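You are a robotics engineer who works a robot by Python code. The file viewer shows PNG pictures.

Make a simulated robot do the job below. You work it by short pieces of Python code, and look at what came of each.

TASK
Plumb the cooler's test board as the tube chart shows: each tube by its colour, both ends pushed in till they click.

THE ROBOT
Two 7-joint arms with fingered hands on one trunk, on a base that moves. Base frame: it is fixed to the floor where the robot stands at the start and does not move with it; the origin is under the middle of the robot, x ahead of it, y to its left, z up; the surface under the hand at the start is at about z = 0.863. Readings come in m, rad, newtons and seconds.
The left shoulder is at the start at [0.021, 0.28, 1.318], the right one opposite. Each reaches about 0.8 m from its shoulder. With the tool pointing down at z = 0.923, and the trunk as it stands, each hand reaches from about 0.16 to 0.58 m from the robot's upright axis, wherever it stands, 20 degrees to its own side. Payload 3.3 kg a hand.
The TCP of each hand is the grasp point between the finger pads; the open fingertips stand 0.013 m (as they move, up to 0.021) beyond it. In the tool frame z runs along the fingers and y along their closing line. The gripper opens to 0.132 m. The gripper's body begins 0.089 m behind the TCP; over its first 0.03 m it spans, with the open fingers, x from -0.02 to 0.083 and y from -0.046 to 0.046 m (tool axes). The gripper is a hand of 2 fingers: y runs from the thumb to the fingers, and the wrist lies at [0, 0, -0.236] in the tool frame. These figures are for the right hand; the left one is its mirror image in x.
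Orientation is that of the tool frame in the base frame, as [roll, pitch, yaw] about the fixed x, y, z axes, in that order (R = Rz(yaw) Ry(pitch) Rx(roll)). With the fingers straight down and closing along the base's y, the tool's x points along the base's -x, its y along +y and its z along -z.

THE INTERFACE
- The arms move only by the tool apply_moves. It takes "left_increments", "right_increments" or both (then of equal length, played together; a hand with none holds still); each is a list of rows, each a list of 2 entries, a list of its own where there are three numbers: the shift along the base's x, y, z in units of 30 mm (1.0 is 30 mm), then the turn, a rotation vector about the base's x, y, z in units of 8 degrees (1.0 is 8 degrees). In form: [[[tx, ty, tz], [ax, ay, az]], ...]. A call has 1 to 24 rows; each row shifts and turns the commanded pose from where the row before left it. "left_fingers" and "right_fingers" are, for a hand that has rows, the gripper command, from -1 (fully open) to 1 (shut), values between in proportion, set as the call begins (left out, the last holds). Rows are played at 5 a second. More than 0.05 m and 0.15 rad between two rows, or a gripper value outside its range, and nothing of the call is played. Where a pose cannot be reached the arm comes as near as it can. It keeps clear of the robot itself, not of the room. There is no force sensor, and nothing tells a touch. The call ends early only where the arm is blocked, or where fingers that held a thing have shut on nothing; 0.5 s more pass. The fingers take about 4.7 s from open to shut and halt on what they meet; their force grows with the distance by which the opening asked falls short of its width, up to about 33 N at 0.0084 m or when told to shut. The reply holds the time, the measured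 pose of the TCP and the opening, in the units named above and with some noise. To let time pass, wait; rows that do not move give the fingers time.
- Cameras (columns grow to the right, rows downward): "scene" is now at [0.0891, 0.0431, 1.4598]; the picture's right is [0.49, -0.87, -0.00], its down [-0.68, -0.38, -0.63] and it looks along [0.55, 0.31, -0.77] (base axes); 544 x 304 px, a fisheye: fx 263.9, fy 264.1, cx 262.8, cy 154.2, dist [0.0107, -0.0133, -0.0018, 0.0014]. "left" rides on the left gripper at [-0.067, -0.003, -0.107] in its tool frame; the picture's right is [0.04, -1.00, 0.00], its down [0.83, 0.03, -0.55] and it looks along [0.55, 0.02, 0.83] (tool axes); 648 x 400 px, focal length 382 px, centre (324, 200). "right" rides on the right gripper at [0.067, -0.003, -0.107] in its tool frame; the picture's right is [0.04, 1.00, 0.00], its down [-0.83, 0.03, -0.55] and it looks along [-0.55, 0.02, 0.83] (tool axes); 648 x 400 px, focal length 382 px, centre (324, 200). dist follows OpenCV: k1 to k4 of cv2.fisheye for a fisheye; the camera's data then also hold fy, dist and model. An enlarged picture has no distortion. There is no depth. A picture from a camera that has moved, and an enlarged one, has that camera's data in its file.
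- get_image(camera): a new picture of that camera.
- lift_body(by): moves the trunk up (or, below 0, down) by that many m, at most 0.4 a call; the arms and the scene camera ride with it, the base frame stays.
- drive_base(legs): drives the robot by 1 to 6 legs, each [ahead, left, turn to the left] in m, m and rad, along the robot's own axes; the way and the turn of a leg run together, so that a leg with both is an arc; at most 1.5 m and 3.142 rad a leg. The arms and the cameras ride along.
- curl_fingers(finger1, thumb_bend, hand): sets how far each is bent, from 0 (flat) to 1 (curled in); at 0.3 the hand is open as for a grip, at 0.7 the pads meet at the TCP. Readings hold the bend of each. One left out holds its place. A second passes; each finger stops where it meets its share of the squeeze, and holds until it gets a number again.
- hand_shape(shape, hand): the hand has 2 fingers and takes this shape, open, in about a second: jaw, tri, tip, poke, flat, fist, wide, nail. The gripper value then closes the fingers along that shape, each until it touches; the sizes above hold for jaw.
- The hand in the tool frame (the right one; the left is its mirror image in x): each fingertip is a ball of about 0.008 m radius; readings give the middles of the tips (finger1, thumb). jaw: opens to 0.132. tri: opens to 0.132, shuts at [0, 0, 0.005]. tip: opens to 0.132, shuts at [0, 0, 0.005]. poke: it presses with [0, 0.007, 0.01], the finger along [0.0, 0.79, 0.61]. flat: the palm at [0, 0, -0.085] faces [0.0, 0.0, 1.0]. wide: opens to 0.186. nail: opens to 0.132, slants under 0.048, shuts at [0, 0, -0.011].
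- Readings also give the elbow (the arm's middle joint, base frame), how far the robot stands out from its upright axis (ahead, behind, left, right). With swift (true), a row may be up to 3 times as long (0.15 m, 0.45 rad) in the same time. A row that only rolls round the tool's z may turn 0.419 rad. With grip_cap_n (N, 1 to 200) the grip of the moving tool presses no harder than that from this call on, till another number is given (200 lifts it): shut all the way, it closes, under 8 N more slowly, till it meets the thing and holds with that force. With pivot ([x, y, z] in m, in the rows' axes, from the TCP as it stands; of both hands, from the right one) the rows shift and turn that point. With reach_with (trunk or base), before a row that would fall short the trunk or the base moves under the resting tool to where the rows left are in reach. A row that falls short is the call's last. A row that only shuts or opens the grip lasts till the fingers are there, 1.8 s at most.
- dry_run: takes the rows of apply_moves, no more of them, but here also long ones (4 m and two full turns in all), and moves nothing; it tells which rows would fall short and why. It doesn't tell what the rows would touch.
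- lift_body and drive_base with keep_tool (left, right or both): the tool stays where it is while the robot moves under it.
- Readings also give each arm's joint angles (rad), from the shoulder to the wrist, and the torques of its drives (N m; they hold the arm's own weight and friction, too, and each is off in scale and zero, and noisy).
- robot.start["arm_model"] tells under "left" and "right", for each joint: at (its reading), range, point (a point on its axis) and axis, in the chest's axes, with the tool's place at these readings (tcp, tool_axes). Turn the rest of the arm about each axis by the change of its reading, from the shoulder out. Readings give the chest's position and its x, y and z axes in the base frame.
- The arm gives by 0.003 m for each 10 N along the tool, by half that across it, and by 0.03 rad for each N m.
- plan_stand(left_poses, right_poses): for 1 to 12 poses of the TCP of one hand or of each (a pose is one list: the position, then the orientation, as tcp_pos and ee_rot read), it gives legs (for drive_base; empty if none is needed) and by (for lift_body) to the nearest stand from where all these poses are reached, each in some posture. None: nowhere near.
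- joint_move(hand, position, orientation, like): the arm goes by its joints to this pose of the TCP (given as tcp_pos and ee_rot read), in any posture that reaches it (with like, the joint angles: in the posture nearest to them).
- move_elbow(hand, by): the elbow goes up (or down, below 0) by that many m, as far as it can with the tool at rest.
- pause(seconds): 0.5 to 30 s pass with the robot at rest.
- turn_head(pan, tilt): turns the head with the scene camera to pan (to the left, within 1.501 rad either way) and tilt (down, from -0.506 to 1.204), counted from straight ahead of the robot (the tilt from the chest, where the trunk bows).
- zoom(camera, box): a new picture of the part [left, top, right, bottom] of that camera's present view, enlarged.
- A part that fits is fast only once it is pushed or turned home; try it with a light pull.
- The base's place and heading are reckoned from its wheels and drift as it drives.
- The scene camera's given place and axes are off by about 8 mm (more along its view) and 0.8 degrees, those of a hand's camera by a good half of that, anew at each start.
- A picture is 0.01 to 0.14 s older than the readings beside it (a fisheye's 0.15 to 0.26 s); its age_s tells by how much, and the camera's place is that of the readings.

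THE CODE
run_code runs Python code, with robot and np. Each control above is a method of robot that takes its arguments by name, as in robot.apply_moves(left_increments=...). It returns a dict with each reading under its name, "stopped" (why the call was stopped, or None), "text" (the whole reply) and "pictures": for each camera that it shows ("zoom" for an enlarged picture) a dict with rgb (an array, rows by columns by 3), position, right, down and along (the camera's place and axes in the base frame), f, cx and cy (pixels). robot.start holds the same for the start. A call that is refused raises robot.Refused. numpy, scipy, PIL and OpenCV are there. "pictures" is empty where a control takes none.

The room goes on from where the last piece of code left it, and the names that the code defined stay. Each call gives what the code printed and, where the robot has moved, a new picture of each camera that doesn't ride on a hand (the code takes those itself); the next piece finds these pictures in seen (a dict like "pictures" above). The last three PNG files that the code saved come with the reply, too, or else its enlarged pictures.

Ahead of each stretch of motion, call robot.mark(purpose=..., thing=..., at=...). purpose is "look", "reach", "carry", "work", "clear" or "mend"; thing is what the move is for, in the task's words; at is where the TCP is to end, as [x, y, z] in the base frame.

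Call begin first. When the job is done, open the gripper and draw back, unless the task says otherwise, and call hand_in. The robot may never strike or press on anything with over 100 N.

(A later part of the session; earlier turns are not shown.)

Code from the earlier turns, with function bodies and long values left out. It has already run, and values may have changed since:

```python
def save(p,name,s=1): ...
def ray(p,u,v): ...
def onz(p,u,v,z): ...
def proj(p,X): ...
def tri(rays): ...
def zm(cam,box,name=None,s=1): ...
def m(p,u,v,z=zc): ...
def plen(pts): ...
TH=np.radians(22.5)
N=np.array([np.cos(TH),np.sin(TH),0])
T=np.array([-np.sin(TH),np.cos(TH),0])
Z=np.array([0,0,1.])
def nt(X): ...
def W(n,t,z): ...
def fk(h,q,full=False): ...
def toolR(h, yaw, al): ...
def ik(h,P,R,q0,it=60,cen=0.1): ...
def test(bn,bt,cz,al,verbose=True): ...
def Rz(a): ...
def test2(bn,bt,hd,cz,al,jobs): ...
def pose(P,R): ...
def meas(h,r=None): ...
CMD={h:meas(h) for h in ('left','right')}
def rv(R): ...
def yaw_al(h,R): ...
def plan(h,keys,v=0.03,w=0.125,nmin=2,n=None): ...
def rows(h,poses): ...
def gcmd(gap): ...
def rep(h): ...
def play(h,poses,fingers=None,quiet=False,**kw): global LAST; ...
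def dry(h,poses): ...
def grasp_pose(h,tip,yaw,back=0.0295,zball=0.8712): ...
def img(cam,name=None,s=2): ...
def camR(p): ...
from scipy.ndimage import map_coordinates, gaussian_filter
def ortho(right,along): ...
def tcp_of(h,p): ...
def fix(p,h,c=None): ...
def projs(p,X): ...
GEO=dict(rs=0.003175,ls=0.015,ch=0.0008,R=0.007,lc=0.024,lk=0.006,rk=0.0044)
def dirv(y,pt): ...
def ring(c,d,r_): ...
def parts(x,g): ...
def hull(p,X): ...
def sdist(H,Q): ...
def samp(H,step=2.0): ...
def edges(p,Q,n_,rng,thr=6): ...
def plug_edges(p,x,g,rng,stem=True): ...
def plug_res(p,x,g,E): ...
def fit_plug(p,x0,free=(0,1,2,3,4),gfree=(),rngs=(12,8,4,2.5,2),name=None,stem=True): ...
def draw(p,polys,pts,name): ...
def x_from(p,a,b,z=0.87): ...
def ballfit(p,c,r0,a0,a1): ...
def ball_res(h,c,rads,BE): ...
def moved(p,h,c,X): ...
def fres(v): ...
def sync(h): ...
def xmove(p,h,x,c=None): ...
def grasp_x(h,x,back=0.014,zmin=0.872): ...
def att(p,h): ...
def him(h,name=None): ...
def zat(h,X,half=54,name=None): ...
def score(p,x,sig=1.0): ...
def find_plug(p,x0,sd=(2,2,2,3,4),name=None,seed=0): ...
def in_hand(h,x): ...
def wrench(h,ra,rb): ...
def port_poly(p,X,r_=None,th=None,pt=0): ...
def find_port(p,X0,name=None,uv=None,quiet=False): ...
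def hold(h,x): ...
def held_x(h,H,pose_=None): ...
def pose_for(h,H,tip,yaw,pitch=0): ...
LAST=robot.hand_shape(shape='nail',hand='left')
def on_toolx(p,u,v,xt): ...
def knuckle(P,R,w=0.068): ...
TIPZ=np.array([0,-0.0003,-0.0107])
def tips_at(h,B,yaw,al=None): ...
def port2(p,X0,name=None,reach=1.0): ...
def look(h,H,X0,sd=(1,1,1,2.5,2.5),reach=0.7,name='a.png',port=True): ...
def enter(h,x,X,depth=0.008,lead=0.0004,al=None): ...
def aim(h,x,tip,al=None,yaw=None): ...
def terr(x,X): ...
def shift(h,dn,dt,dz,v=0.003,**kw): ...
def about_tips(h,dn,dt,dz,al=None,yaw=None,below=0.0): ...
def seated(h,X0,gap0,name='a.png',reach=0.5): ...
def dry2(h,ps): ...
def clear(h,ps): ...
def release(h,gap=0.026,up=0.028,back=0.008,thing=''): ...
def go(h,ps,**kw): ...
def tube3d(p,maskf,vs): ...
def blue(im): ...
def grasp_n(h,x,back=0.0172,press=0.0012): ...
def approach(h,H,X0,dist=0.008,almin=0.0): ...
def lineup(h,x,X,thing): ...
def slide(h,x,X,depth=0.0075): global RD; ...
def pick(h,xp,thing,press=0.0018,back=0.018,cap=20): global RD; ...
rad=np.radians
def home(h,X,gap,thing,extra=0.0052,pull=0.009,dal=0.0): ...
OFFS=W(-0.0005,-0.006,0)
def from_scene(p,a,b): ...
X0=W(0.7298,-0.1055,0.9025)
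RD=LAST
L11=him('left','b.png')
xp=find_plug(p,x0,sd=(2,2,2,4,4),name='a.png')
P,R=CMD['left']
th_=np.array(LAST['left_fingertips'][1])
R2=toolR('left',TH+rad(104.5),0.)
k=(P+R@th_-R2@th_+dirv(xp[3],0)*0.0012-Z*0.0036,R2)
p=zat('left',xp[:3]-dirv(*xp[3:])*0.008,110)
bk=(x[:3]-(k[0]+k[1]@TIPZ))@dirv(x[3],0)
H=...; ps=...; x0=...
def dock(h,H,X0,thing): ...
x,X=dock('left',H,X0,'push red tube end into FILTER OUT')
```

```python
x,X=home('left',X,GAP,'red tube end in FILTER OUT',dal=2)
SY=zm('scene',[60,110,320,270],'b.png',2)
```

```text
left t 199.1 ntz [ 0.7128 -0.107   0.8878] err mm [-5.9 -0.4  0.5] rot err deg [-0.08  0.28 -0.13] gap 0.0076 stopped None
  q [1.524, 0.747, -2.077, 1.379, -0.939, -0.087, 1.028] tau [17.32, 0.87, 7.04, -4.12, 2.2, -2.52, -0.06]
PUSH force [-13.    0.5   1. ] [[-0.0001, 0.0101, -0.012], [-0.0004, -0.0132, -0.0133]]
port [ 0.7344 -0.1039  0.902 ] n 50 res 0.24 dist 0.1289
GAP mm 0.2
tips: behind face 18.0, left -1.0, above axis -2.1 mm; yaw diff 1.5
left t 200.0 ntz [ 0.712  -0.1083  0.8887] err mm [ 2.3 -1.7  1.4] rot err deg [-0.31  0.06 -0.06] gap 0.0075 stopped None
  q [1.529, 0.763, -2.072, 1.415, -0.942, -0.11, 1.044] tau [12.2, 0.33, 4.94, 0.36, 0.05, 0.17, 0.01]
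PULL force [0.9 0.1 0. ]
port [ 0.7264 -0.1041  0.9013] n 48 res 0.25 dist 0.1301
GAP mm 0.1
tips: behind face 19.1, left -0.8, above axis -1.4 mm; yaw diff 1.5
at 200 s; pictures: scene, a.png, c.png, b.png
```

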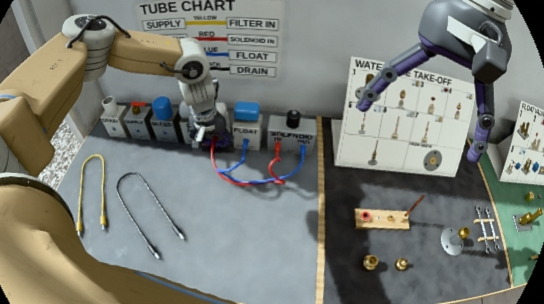

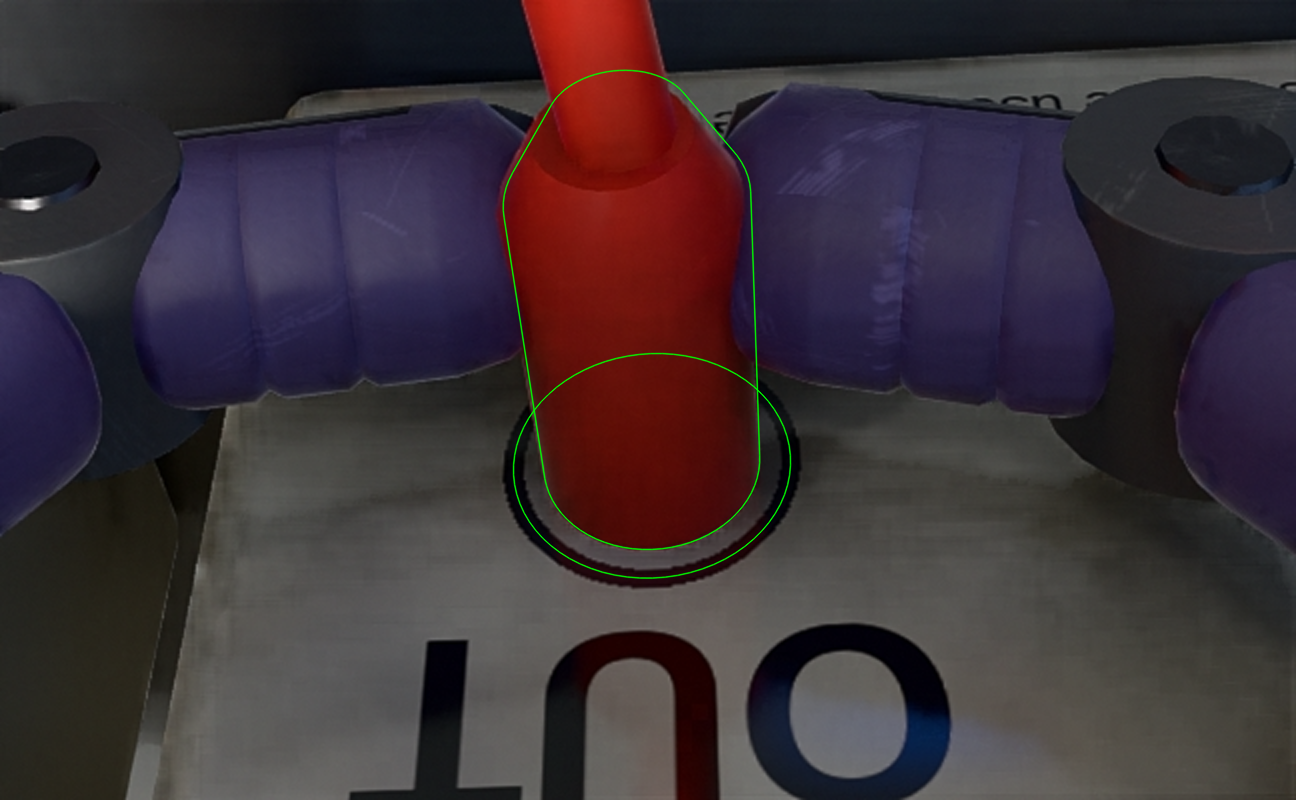

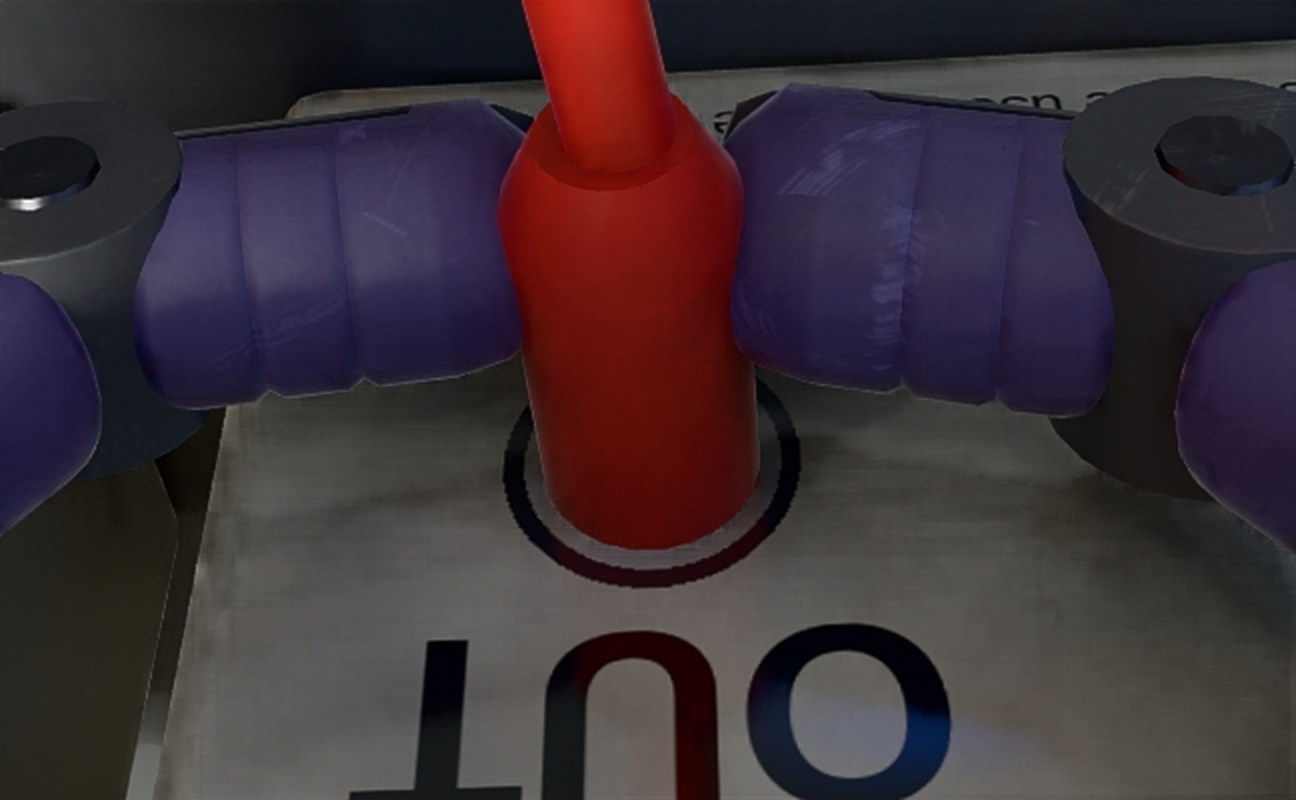

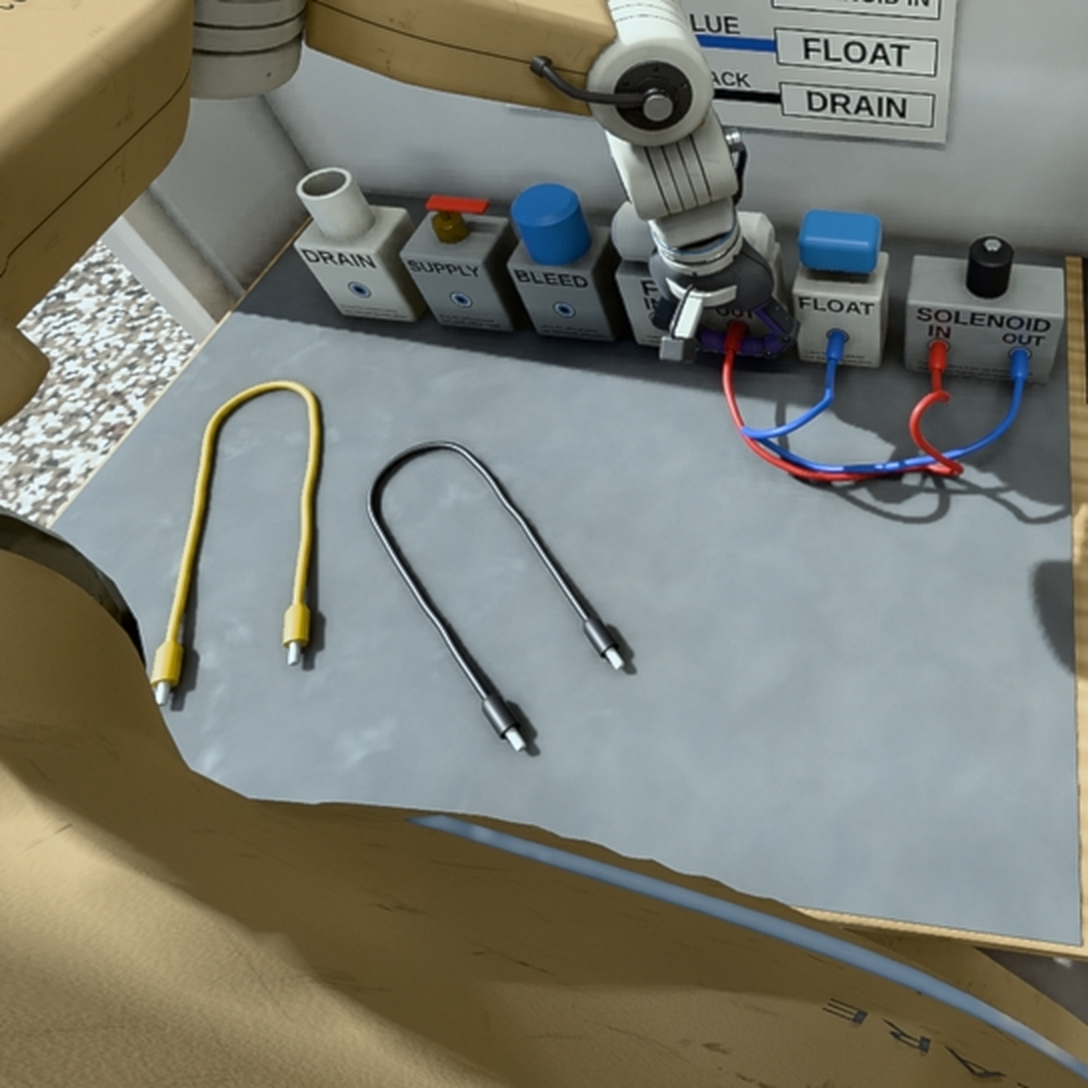

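```python
import inspect
robot.mark(purpose='work',thing='light pull on red tube end in FILTER OUT',at=(CMD['left'][0]-N*0.002).tolist())
shift('left',-0.002,0,0);print(wrench('left',RD,LAST))
x,X=seated('left',X-N*0.0015,0.001)
p=img('scene');save(p,'b.png',2)
print(nt(CMD['left'][0]))
```

```text
left t 200.9 ntz [ 0.7106 -0.1075  0.8886] err mm [ 2.9 -0.9  1.3] rot err deg [-0.31  0.06  0.06] gap 0.0063 stopped None
  q [1.531, 0.768, -2.07, 1.431, -0.946, -0.119, 1.052] tau [11.06, -0.49, 4.27, 2.53, -0.73, 1.29, 0.05]
[ 7.   0.2 -2.3]
port [ 0.7257 -0.1037  0.901 ] n 50 res 0.22 dist 0.1313
GAP mm 0.7
tips: behind face 19.7, left -1.2, above axis -1.0 mm; yaw diff 1.5
[ 0.7077 -0.1066  0.8873]
at 201 s; pictures: scene, a.png, c.png, b.png
```

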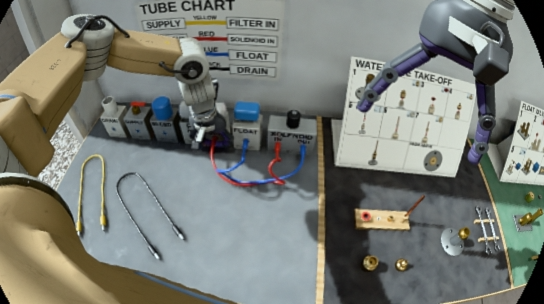

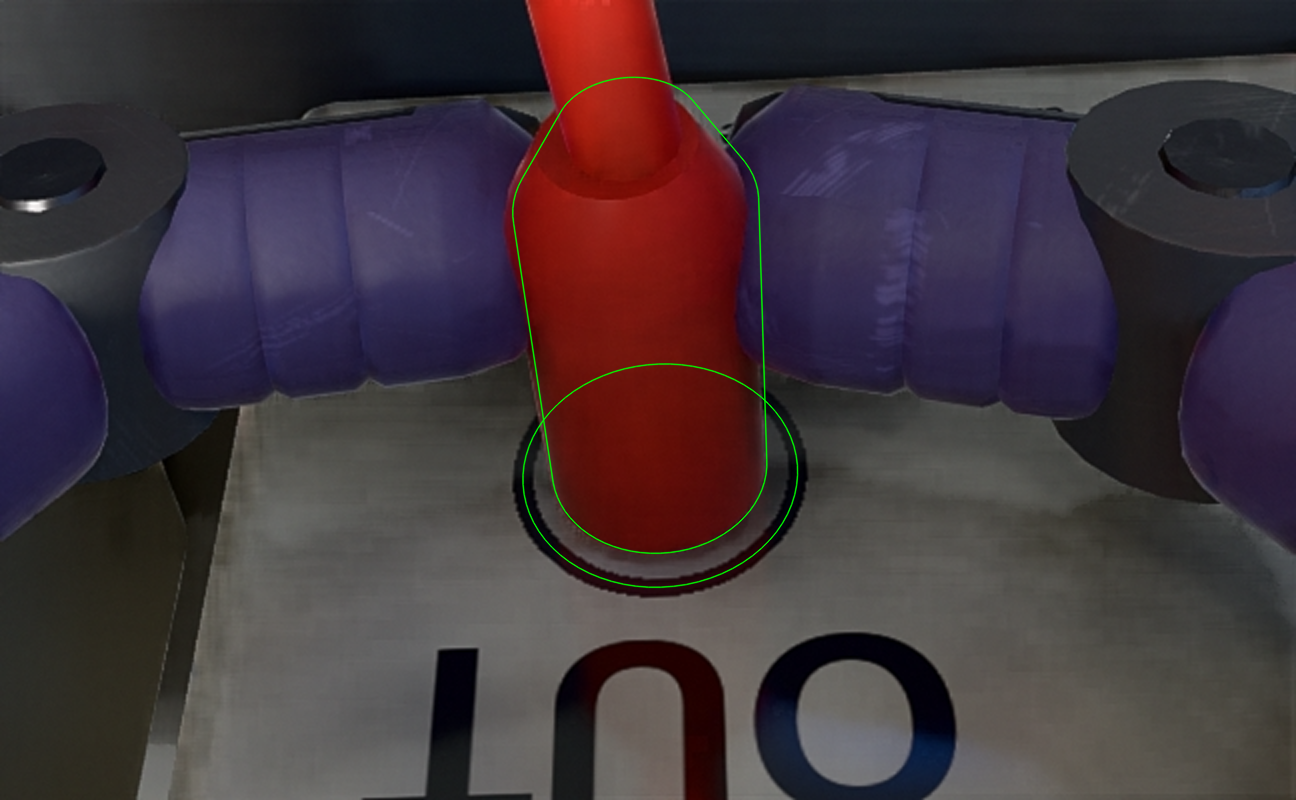

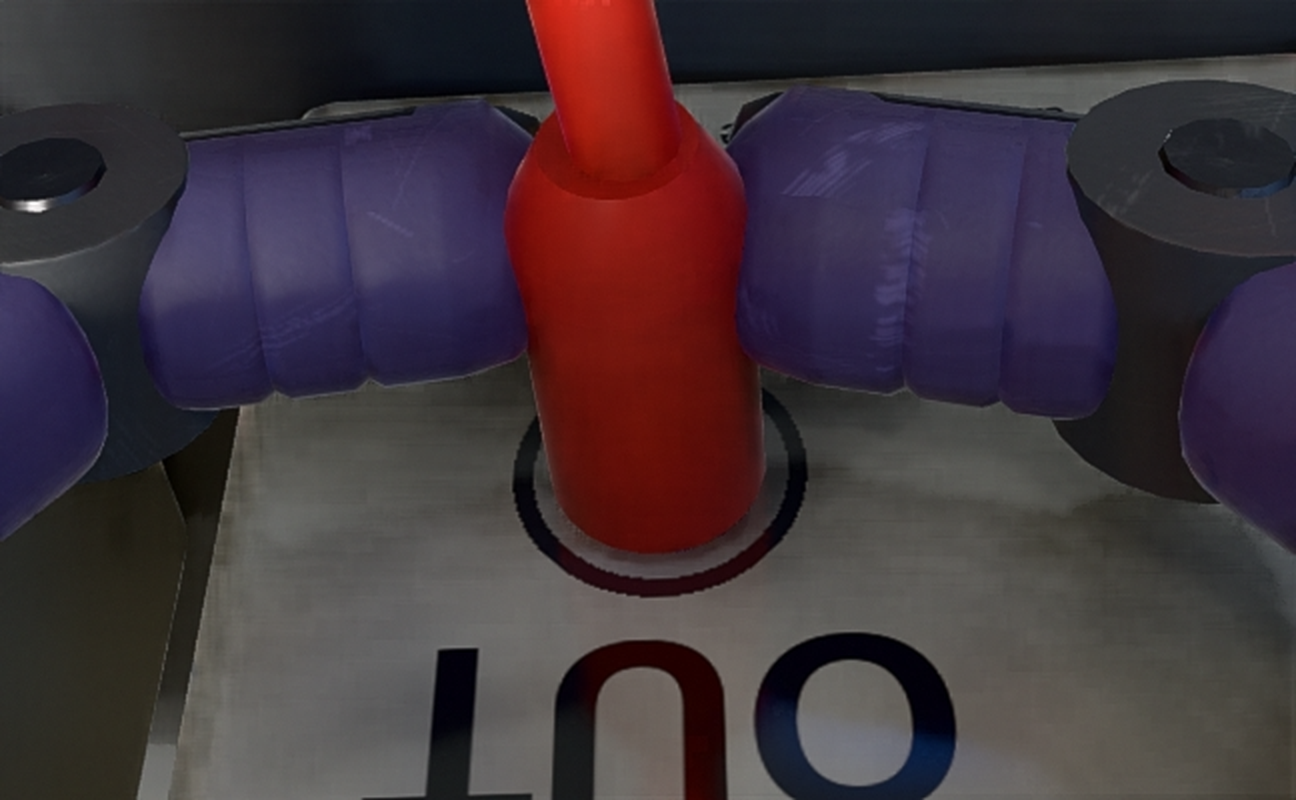

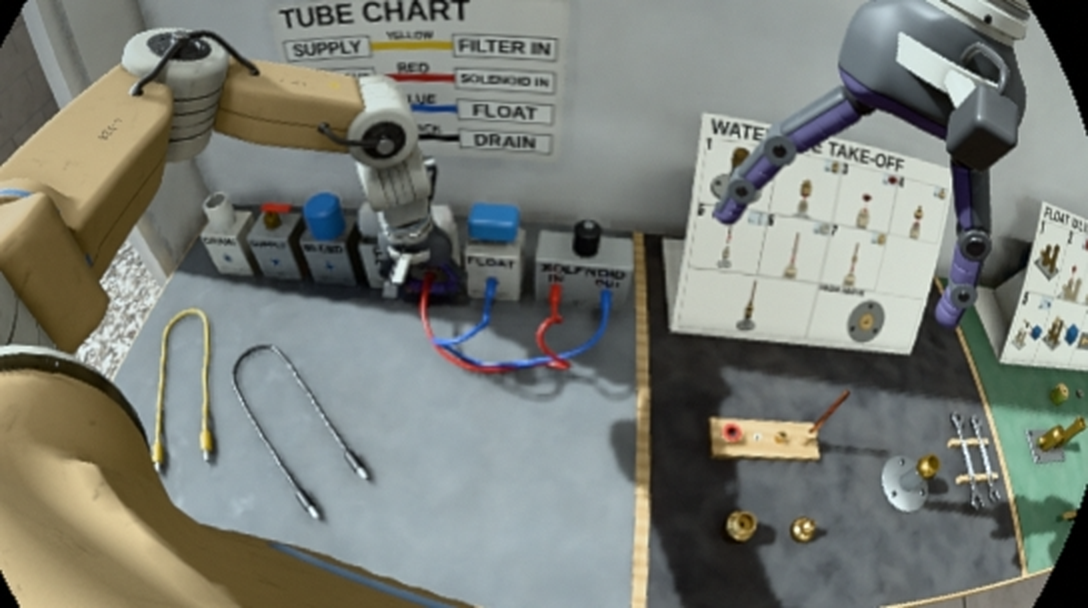

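```python
ps_=zm('scene',[130,215,210,270],'a.png',2)
print(OFFS)
```

```text
[ 0.0018 -0.0057  0.    ]
at 201 s; pictures: a.png
```

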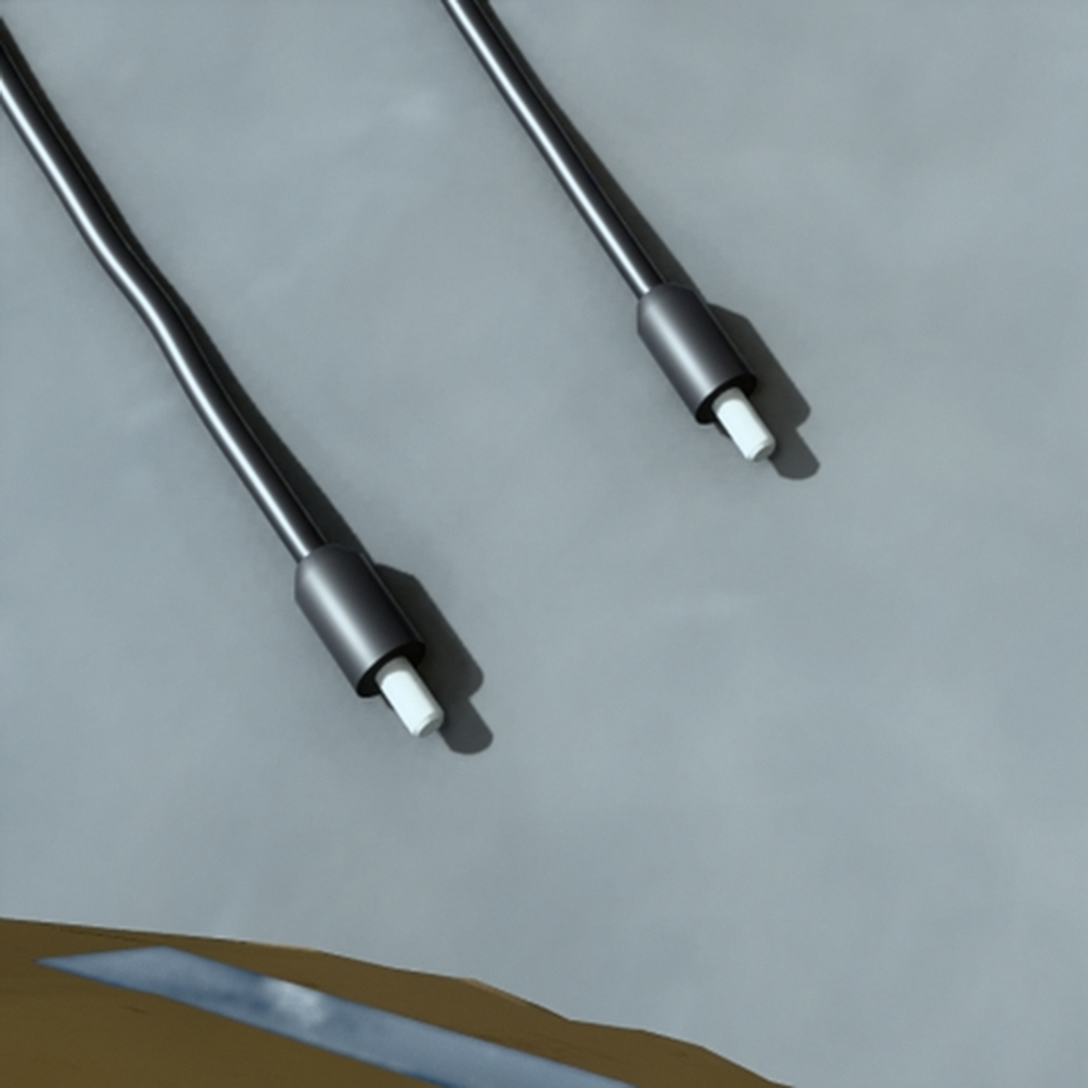

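```python
xK2=from_scene(ps_,(761,451),(655,290));xK1=from_scene(ps_,(428,724),(314,552))
PD=W(0.7295,0.246,0.902);PB=W(0.7295,0.054,0.902);PS=W(0.7295,0.150,0.902);PFI=W(0.7295,-0.034,0.902)
AL=rad(1)
G=grasp_n('left',xK2)
k1=[tips_at('left',W(0.69,-0.10,0.95),TH,rad(8)),tips_at('left',W(0.58,-0.075,0.975),TH-rad(60),rad(3)),(G[0]+Z*0.032,G[1]),G]
k2=[tips_at('left',W(0.50,-0.06,0.90),TH-rad(100)),tips_at('left',W(0.60,0.04,0.915),TH-rad(45)),tips_at('left',W(0.66,0.19,0.915),TH-rad(5),rad(4)),tips_at('left',W(0.687,0.246,0.903),TH,rad(4)),tips_at('left',W(0.717,0.246,0.903),TH,rad(6))]
dry2('left',plan('left',k1+k2,v=0.03,w=0.147))
G1=grasp_n('left',xK1)
k3=[tips_at('left',W(0.58,0.15,0.975),TH-rad(60),rad(3)),(G1[0]+Z*0.032,G1[1]),G1]
dry2('left',plan('left',k1+k2+k3,v=0.03,w=0.147))
print(LAST['text'])
```

```text
[ 0.4466 -0.0742  0.87  ] 228.25930761927245 (0.24, 0.89)
[ 0.3852 -0.0252  0.87  ] 231.8477213926261 (0.25, 0.87)
20 every row is in reach
left fingertips at the last pose, as now bent (base frame): [[0.572, 0.49, 0.905], [0.564, 0.511, 0.906]]
19 left hand would fall short: row 18 (row 18: joint 4 at its end (1 is at the shoulder); short by 0.018 m and 0.07 rad; another posture of the arm reaches the last pose; with reach_with the robot looks for a place from which the rows are in reach)
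left fingertips at the last pose, as now bent (base frame): [[0.361, 0.141, 0.871], [0.383, 0.135, 0.872]]
t: 200.9
left_tcp_pos: [0.6977, 0.1726, 0.8886]
left_ee_rot: [3.136, -0.176, 0.373]
left_finger_gap: 0.0063
left_shape: nail
left_bend: [0.74, 0.56]
left_fingertips: [[-0.0001, 0.0101, -0.012], [-0.0004, -0.0132, -0.0133]]
left_joint angles: [1.531, 0.768, -2.07, 1.431, -0.946, -0.119, 1.052]
left_joint torques: [11.06, -0.49, 4.27, 2.53, -0.73, 1.29, 0.05]
left_elbow: [0.4958, 0.2396, 1.2923]
right_tcp_pos: [0.5924, -0.2432, 1.2679]
right_ee_rot: [-3.139, -0.001, 3.138]
right_finger_gap: 0.1319
right_shape: jaw
right_bend: [0.3, 0.3]
right_fingertips: [[-0.0003, 0.0742, 0.0053], [0.0006, -0.0743, 0.0054]]
right_joint angles: [2.615, -0.215, -2.107, 1.342, -1.014, 1.152, 1.607]
right_joint torques: [9.84, 6.91, 2.07, -4.41, 0.01, 0.0, 0.0]
right_elbow: [0.4227, -0.4216, 1.5523]
left joints allow a turn about the tool's z of: [4.189, -2.094]
trunk travel left (down, up): [-0.599, 0.161]
robot x, y, heading: [0.2461, -0.2229, -0.004]
stands out: [0.477, 0.291, 0.542, 0.339]
chest position: [0.252, -0.2213, 1.3171]
chest axes: [[1.0, -0.0017, -0.0096], [0.0017, 1.0, -0.0025], [0.0096, 0.0025, 1.0]]
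head pan, tilt: [0.51, 0.881]
at 201 s; pictures: scene
```

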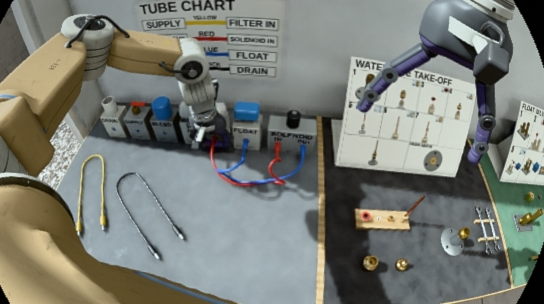

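```python
release('left',gap=0.027,up=0.04,thing='red tube end in FILTER OUT')
if not LAST['stopped']:
    G=grasp_n('left',xK2)
    robot.mark(purpose='reach',thing='black tube, first end',at=G[0].tolist())
    go('left',plan('left',[tips_at('left',W(0.64,-0.09,0.965),TH-rad(20),rad(7)),tips_at('left',W(0.54,-0.07,0.955),TH-rad(80),rad(3)),(G[0]+Z*0.032,G[1])],v=0.03,w=0.147))
    p=zat('left',xK2[:3]-dirv(*xK2[3:])*0.008,100);xp=find_plug(p,xK2,sd=(2.5,2.5,1,2,1.5),name='a.png')
```

```text
left t 203.9 ntz [ 0.6999 -0.1095  0.9287] err mm [ 0.2 -2.8  1.4] rot err deg [-0.31  0.06 -0.06] gap 0.0284 stopped None
  q [1.649, 0.813, -2.079, 1.567, -1.035, -0.108, 1.122] tau [12.72, -0.73, 5.4, -0.43, 0.07, 0.09, -0.04]
left t 208.0 ntz [ 0.4571 -0.0631  0.8933] err mm [-0.6 -1.9  3.2] rot err deg [-0.3   0.22  0.09] gap 0.0284 stopped None
  q [1.489, 1.08, -2.173, 2.349, -1.059, -0.476, -0.757] tau [6.83, 0.63, 3.59, 2.53, 0.11, 0.07, -0.01]
plug F [ 0.4437 -0.0797  0.8659] yaw-TH -130.74 pitch 0.36 (0.25, 0.98) [0.93, 0.93, 0.93]
at 208 s; pictures: scene, a.png
```

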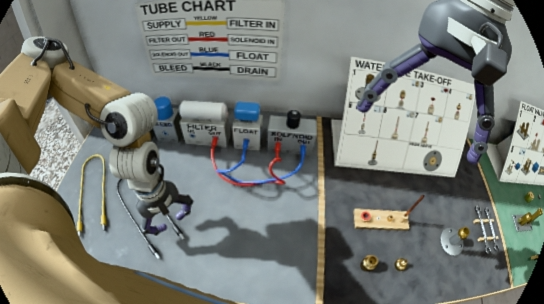

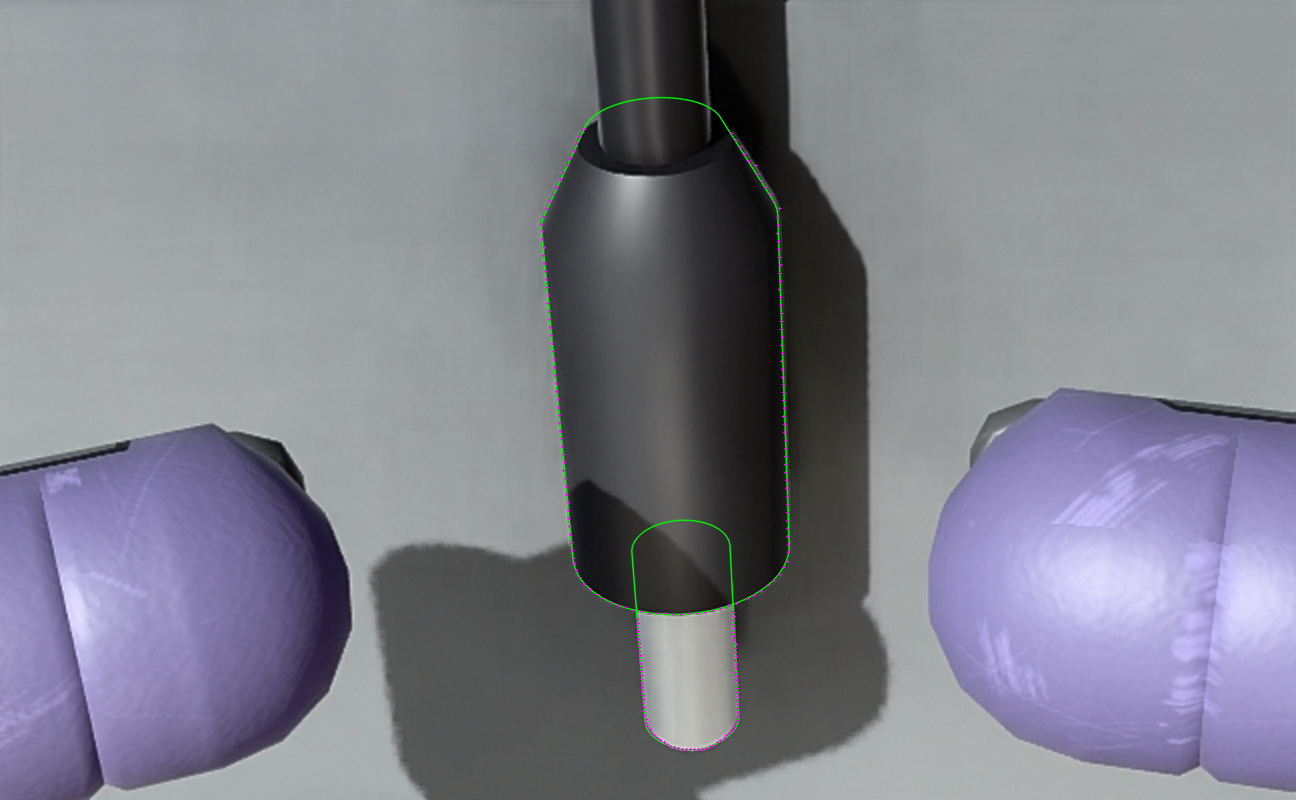

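```python
x,H=pick('left',xp,'black tube, first end',press=0.0018)
```

```text
left t 209.7 ntz [ 0.4572 -0.069   0.858 ] err mm [ 2.1 -3.   4.8] rot err deg [-0.24 -0.06 -0.04] gap 0.0283 stopped None
  q [1.36, 1.026, -2.175, 2.239, -0.944, -0.543, -0.827] tau [5.14, 0.82, 1.74, 2.4, -0.34, 0.62, -0.05]
force [ 2.4 -1.3  4.9] [[-0.0005, 0.019, -0.0132], [0.0005, -0.0205, -0.0138]]
plug F [ 0.4442 -0.0793  0.8641] yaw-TH -130.96 pitch -0.47 (0.25, 0.92) [0.83, 0.83, 0.83]
tips: behind face 17.4, left 0.3, above axis 2.5 mm; yaw diff -0.2
left t 210.4 ntz [ 0.4576 -0.0693  0.8569] err mm [ 2.6 -3.3  3.7] rot err deg [-0.24 -0.06 -0.04] gap 0.0134 stopped None
  q [1.358, 1.026, -2.175, 2.238, -0.941, -0.545, -0.829] tau [5.4, 1.63, 1.14, 2.53, -0.72, 0.79, 0.04]
raw off [ 0.3 -3.8  4. ] [-0.47 -0.15 -0.07] [[-0.0004, 0.0112, -0.0141], [-0.0004, -0.0138, -0.0139]]
plug F [ 0.4463 -0.0803  0.8657] yaw-TH -129.45 pitch -0.55 (0.25, 0.91) [0.71, 0.71, 0.71]
tips: behind face 17.2, left -1.0, above axis 1.3 mm; yaw diff 1.3
tip - port mm [ -7.39 -12.55   1.46]
at 210 s; pictures: scene, a.png, b.png
```

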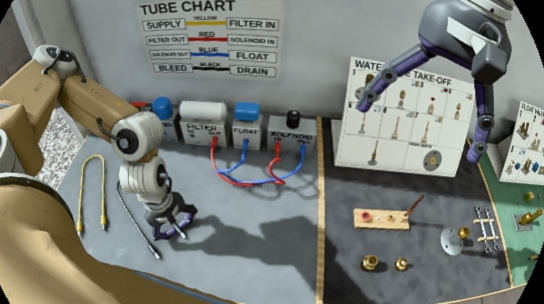

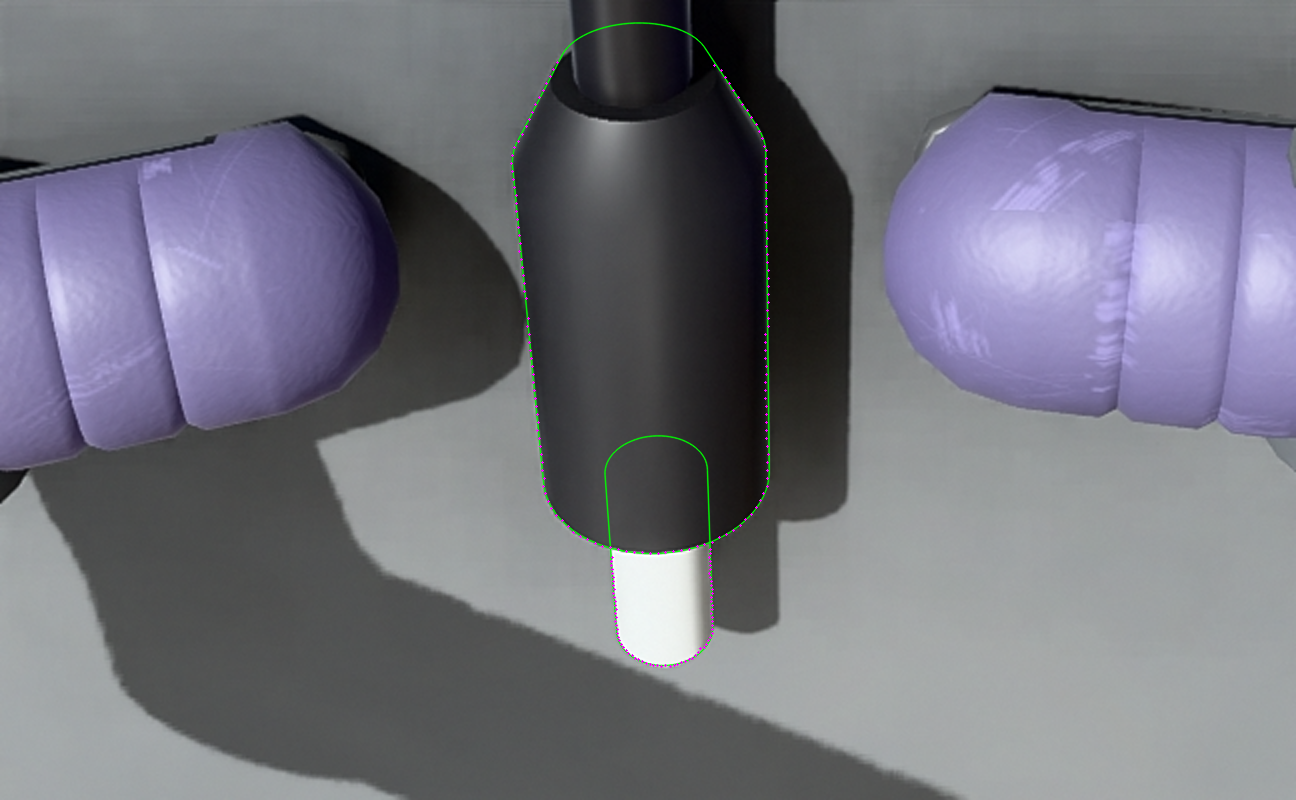

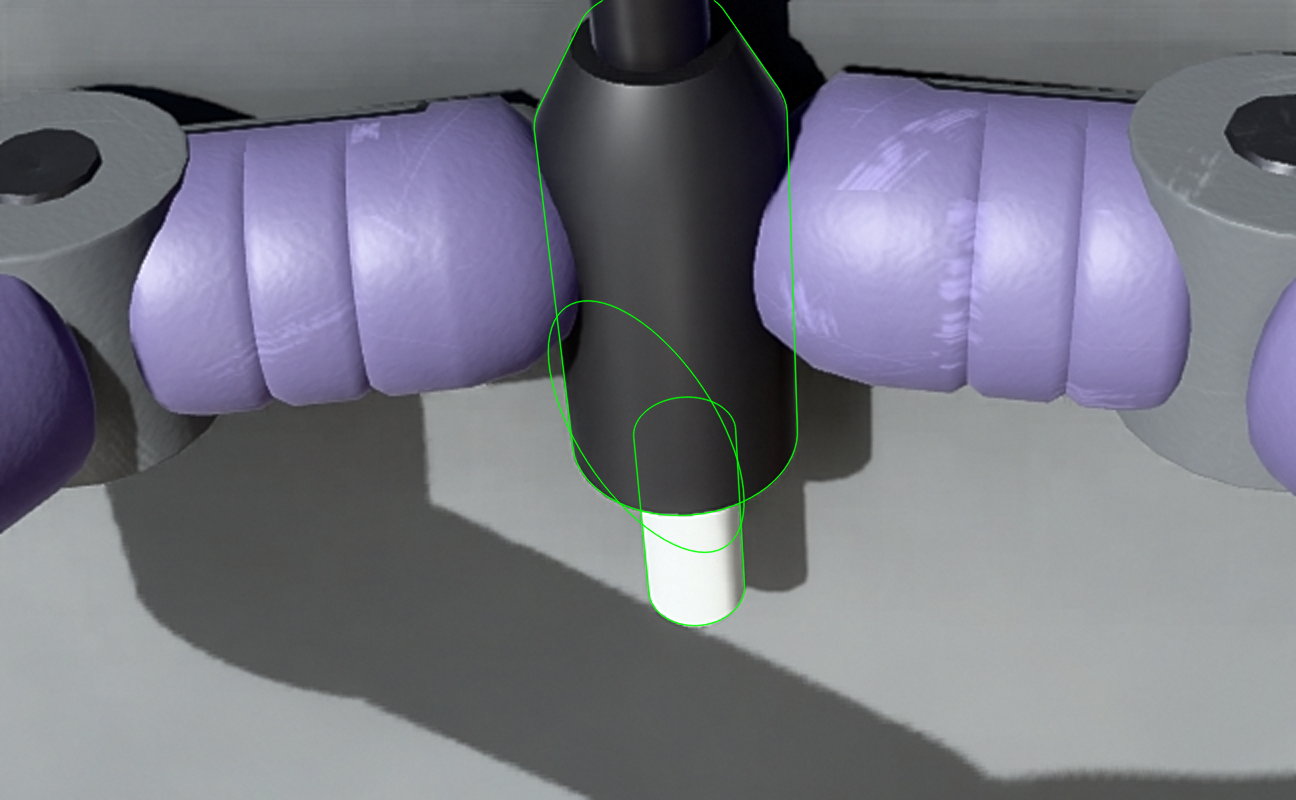

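```python
P,R=CMD['left']
A=approach('left',H,PD,dist=0.011,almin=rad(4))
ks=[(P+W(0.002,0,0.016),R),tips_at('left',W(0.52,-0.055,0.898),TH-rad(98)),tips_at('left',W(0.605,0.03,0.910),TH-rad(48),rad(2)),tips_at('left',W(0.655,0.18,0.910),TH-rad(6),rad(4)),(A[0]-N*0.008-T*0.006,A[1]),A]
ps=plan('left',ks,v=0.024,w=0.12);print(len(ps),clear('left',ps));dry2('left',ps)
robot.mark(purpose='carry',thing='black tube, first end to DRAIN',at=A[0].tolist())
go('left',ps)
if not LAST['stopped']:
    x,X=look('left',H,PD,reach=1.0)
    save(img('left'),'b.png',2)
```

```text
25 [209 205 190 175 162 150 139 128 114 102  91  82  75  71  69  68  68  67  67  64  58  51  44  37  30]
13 every row is in reach
left fingertips at the last pose, as now bent (base frame): [[0.546, 0.476, 0.903], [0.537, 0.499, 0.903]]
left t 217.2 ntz [0.6867 0.2403 0.89  ] err mm [-0.9 -3.2  2. ] rot err deg [ 0.09 -0.13  0.15] gap 0.0105 stopped None
  q [1.353, 1.161, -2.142, 0.648, -0.88, 0.518, 0.106] tau [7.59, 2.49, 1.97, -2.4, 0.05, 0.02, 0.0]
raw off [-0.9 -0.7  1.5] [ 0.11 -0.09  0.18] [[0.0001, 0.0112, -0.0134], [0.0003, -0.0127, -0.0135]]
plug F [0.7041 0.2464 0.8976] yaw-TH 4.29 pitch -0.31 (0.25, 0.86) [0.53, 0.53, 0.46]
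tips: behind face 17.3, left -0.8, above axis 3.8 mm; yaw diff 5.3
port [0.7247 0.2435 0.9011] n 64 res 0.2 dist 0.144
tip - port mm [-5.58  4.04 -3.57]
at 222 s; pictures: scene, a.png, b.png
```

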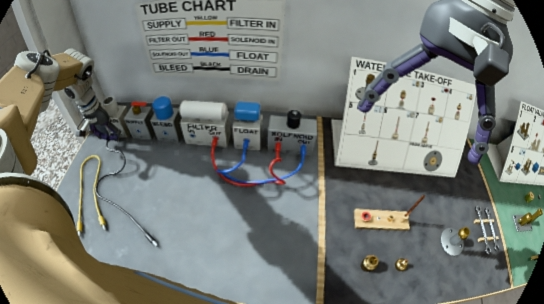

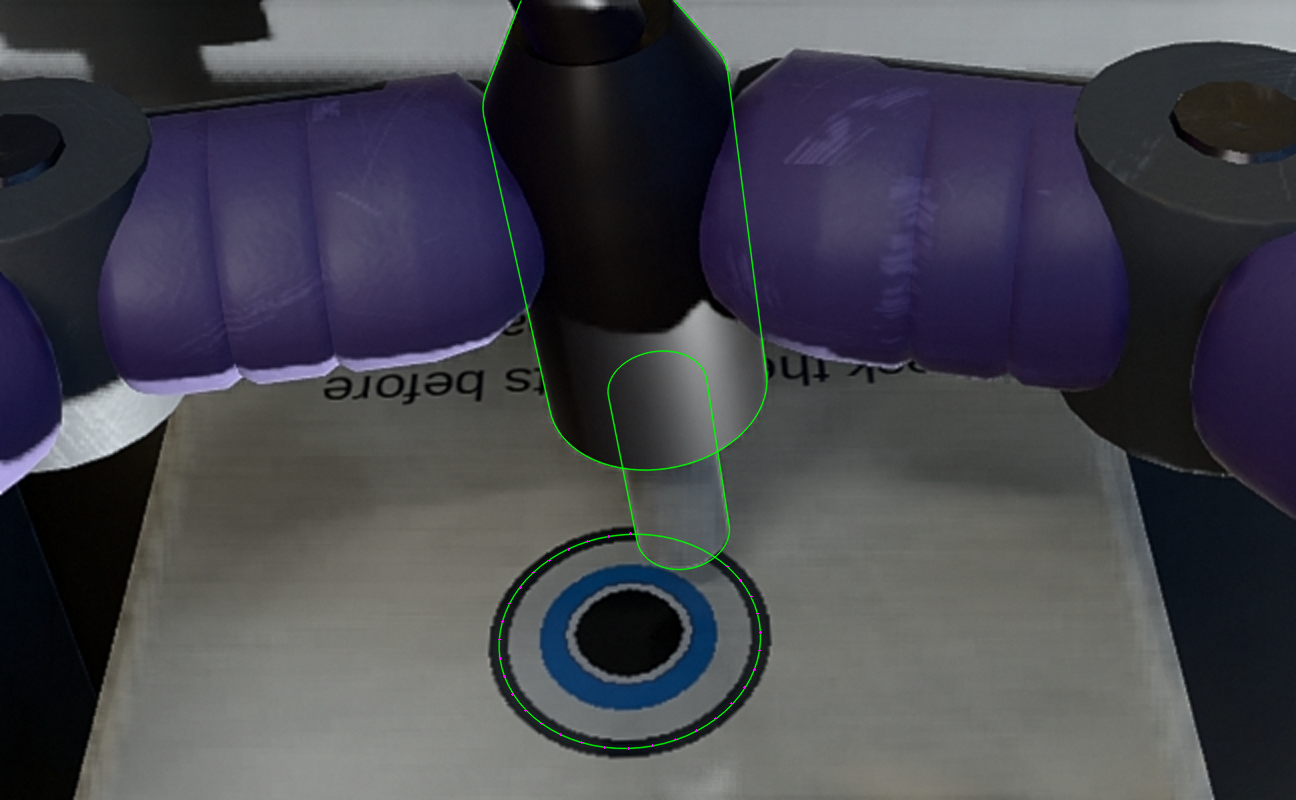

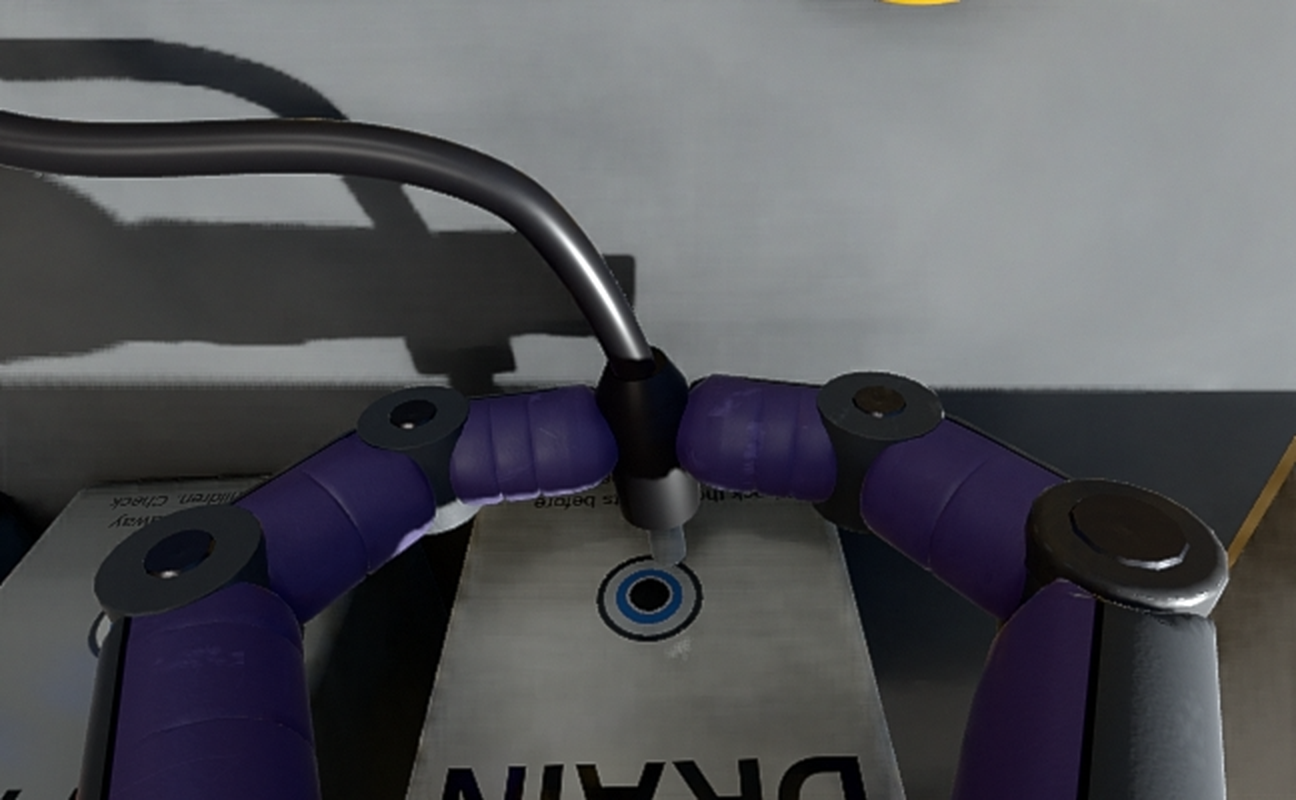

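```python
def chroma(p):
    a=gaussian_filter(np.asarray(p['rgb'],float),(1,1,0));q={k:v for k,v in p.items() if not(k.startswith('g') or k=='sq')}
    L=a.mean(2,keepdims=True);q['rgb']=np.clip(L*1.6+(a-L)*6*np.exp(-np.abs(a-L).max(2,keepdims=True)/25),0,255).astype(np.uint8);return q
u=projs(him('left'),x[:3]-dirv(*x[3:])*0.004)[0];hx=125;hy=hx*400/648
p=att(zm('left',[u[0]-hx,u[1]-hy,u[0]+hx,u[1]+hy]),'left');pc=chroma(p);save(pc,'b.png',2)
x1,g,E,q=fit_plug(pc,x,rngs=(10,6,3,2));print(nt(x1[:3]),np.degrees(x1[3]-TH)%360,np.degrees(x1[4]),q,score(pc,x1));in_hand('left',x1)
draw(pc,[hull(p,Y) for Y in parts(x1,GEO)[:2]],np.vstack(E),'a.png')
```

```text
[0.7041 0.2465 0.8965] 4.610515070345008 -2.2301773742504993 (0.25, 0.89) 0.5351728730364133
tips: behind face 17.5, left -0.8, above axis 4.3 mm; yaw diff 5.6
at 225 s; pictures: b.png, a.png
```

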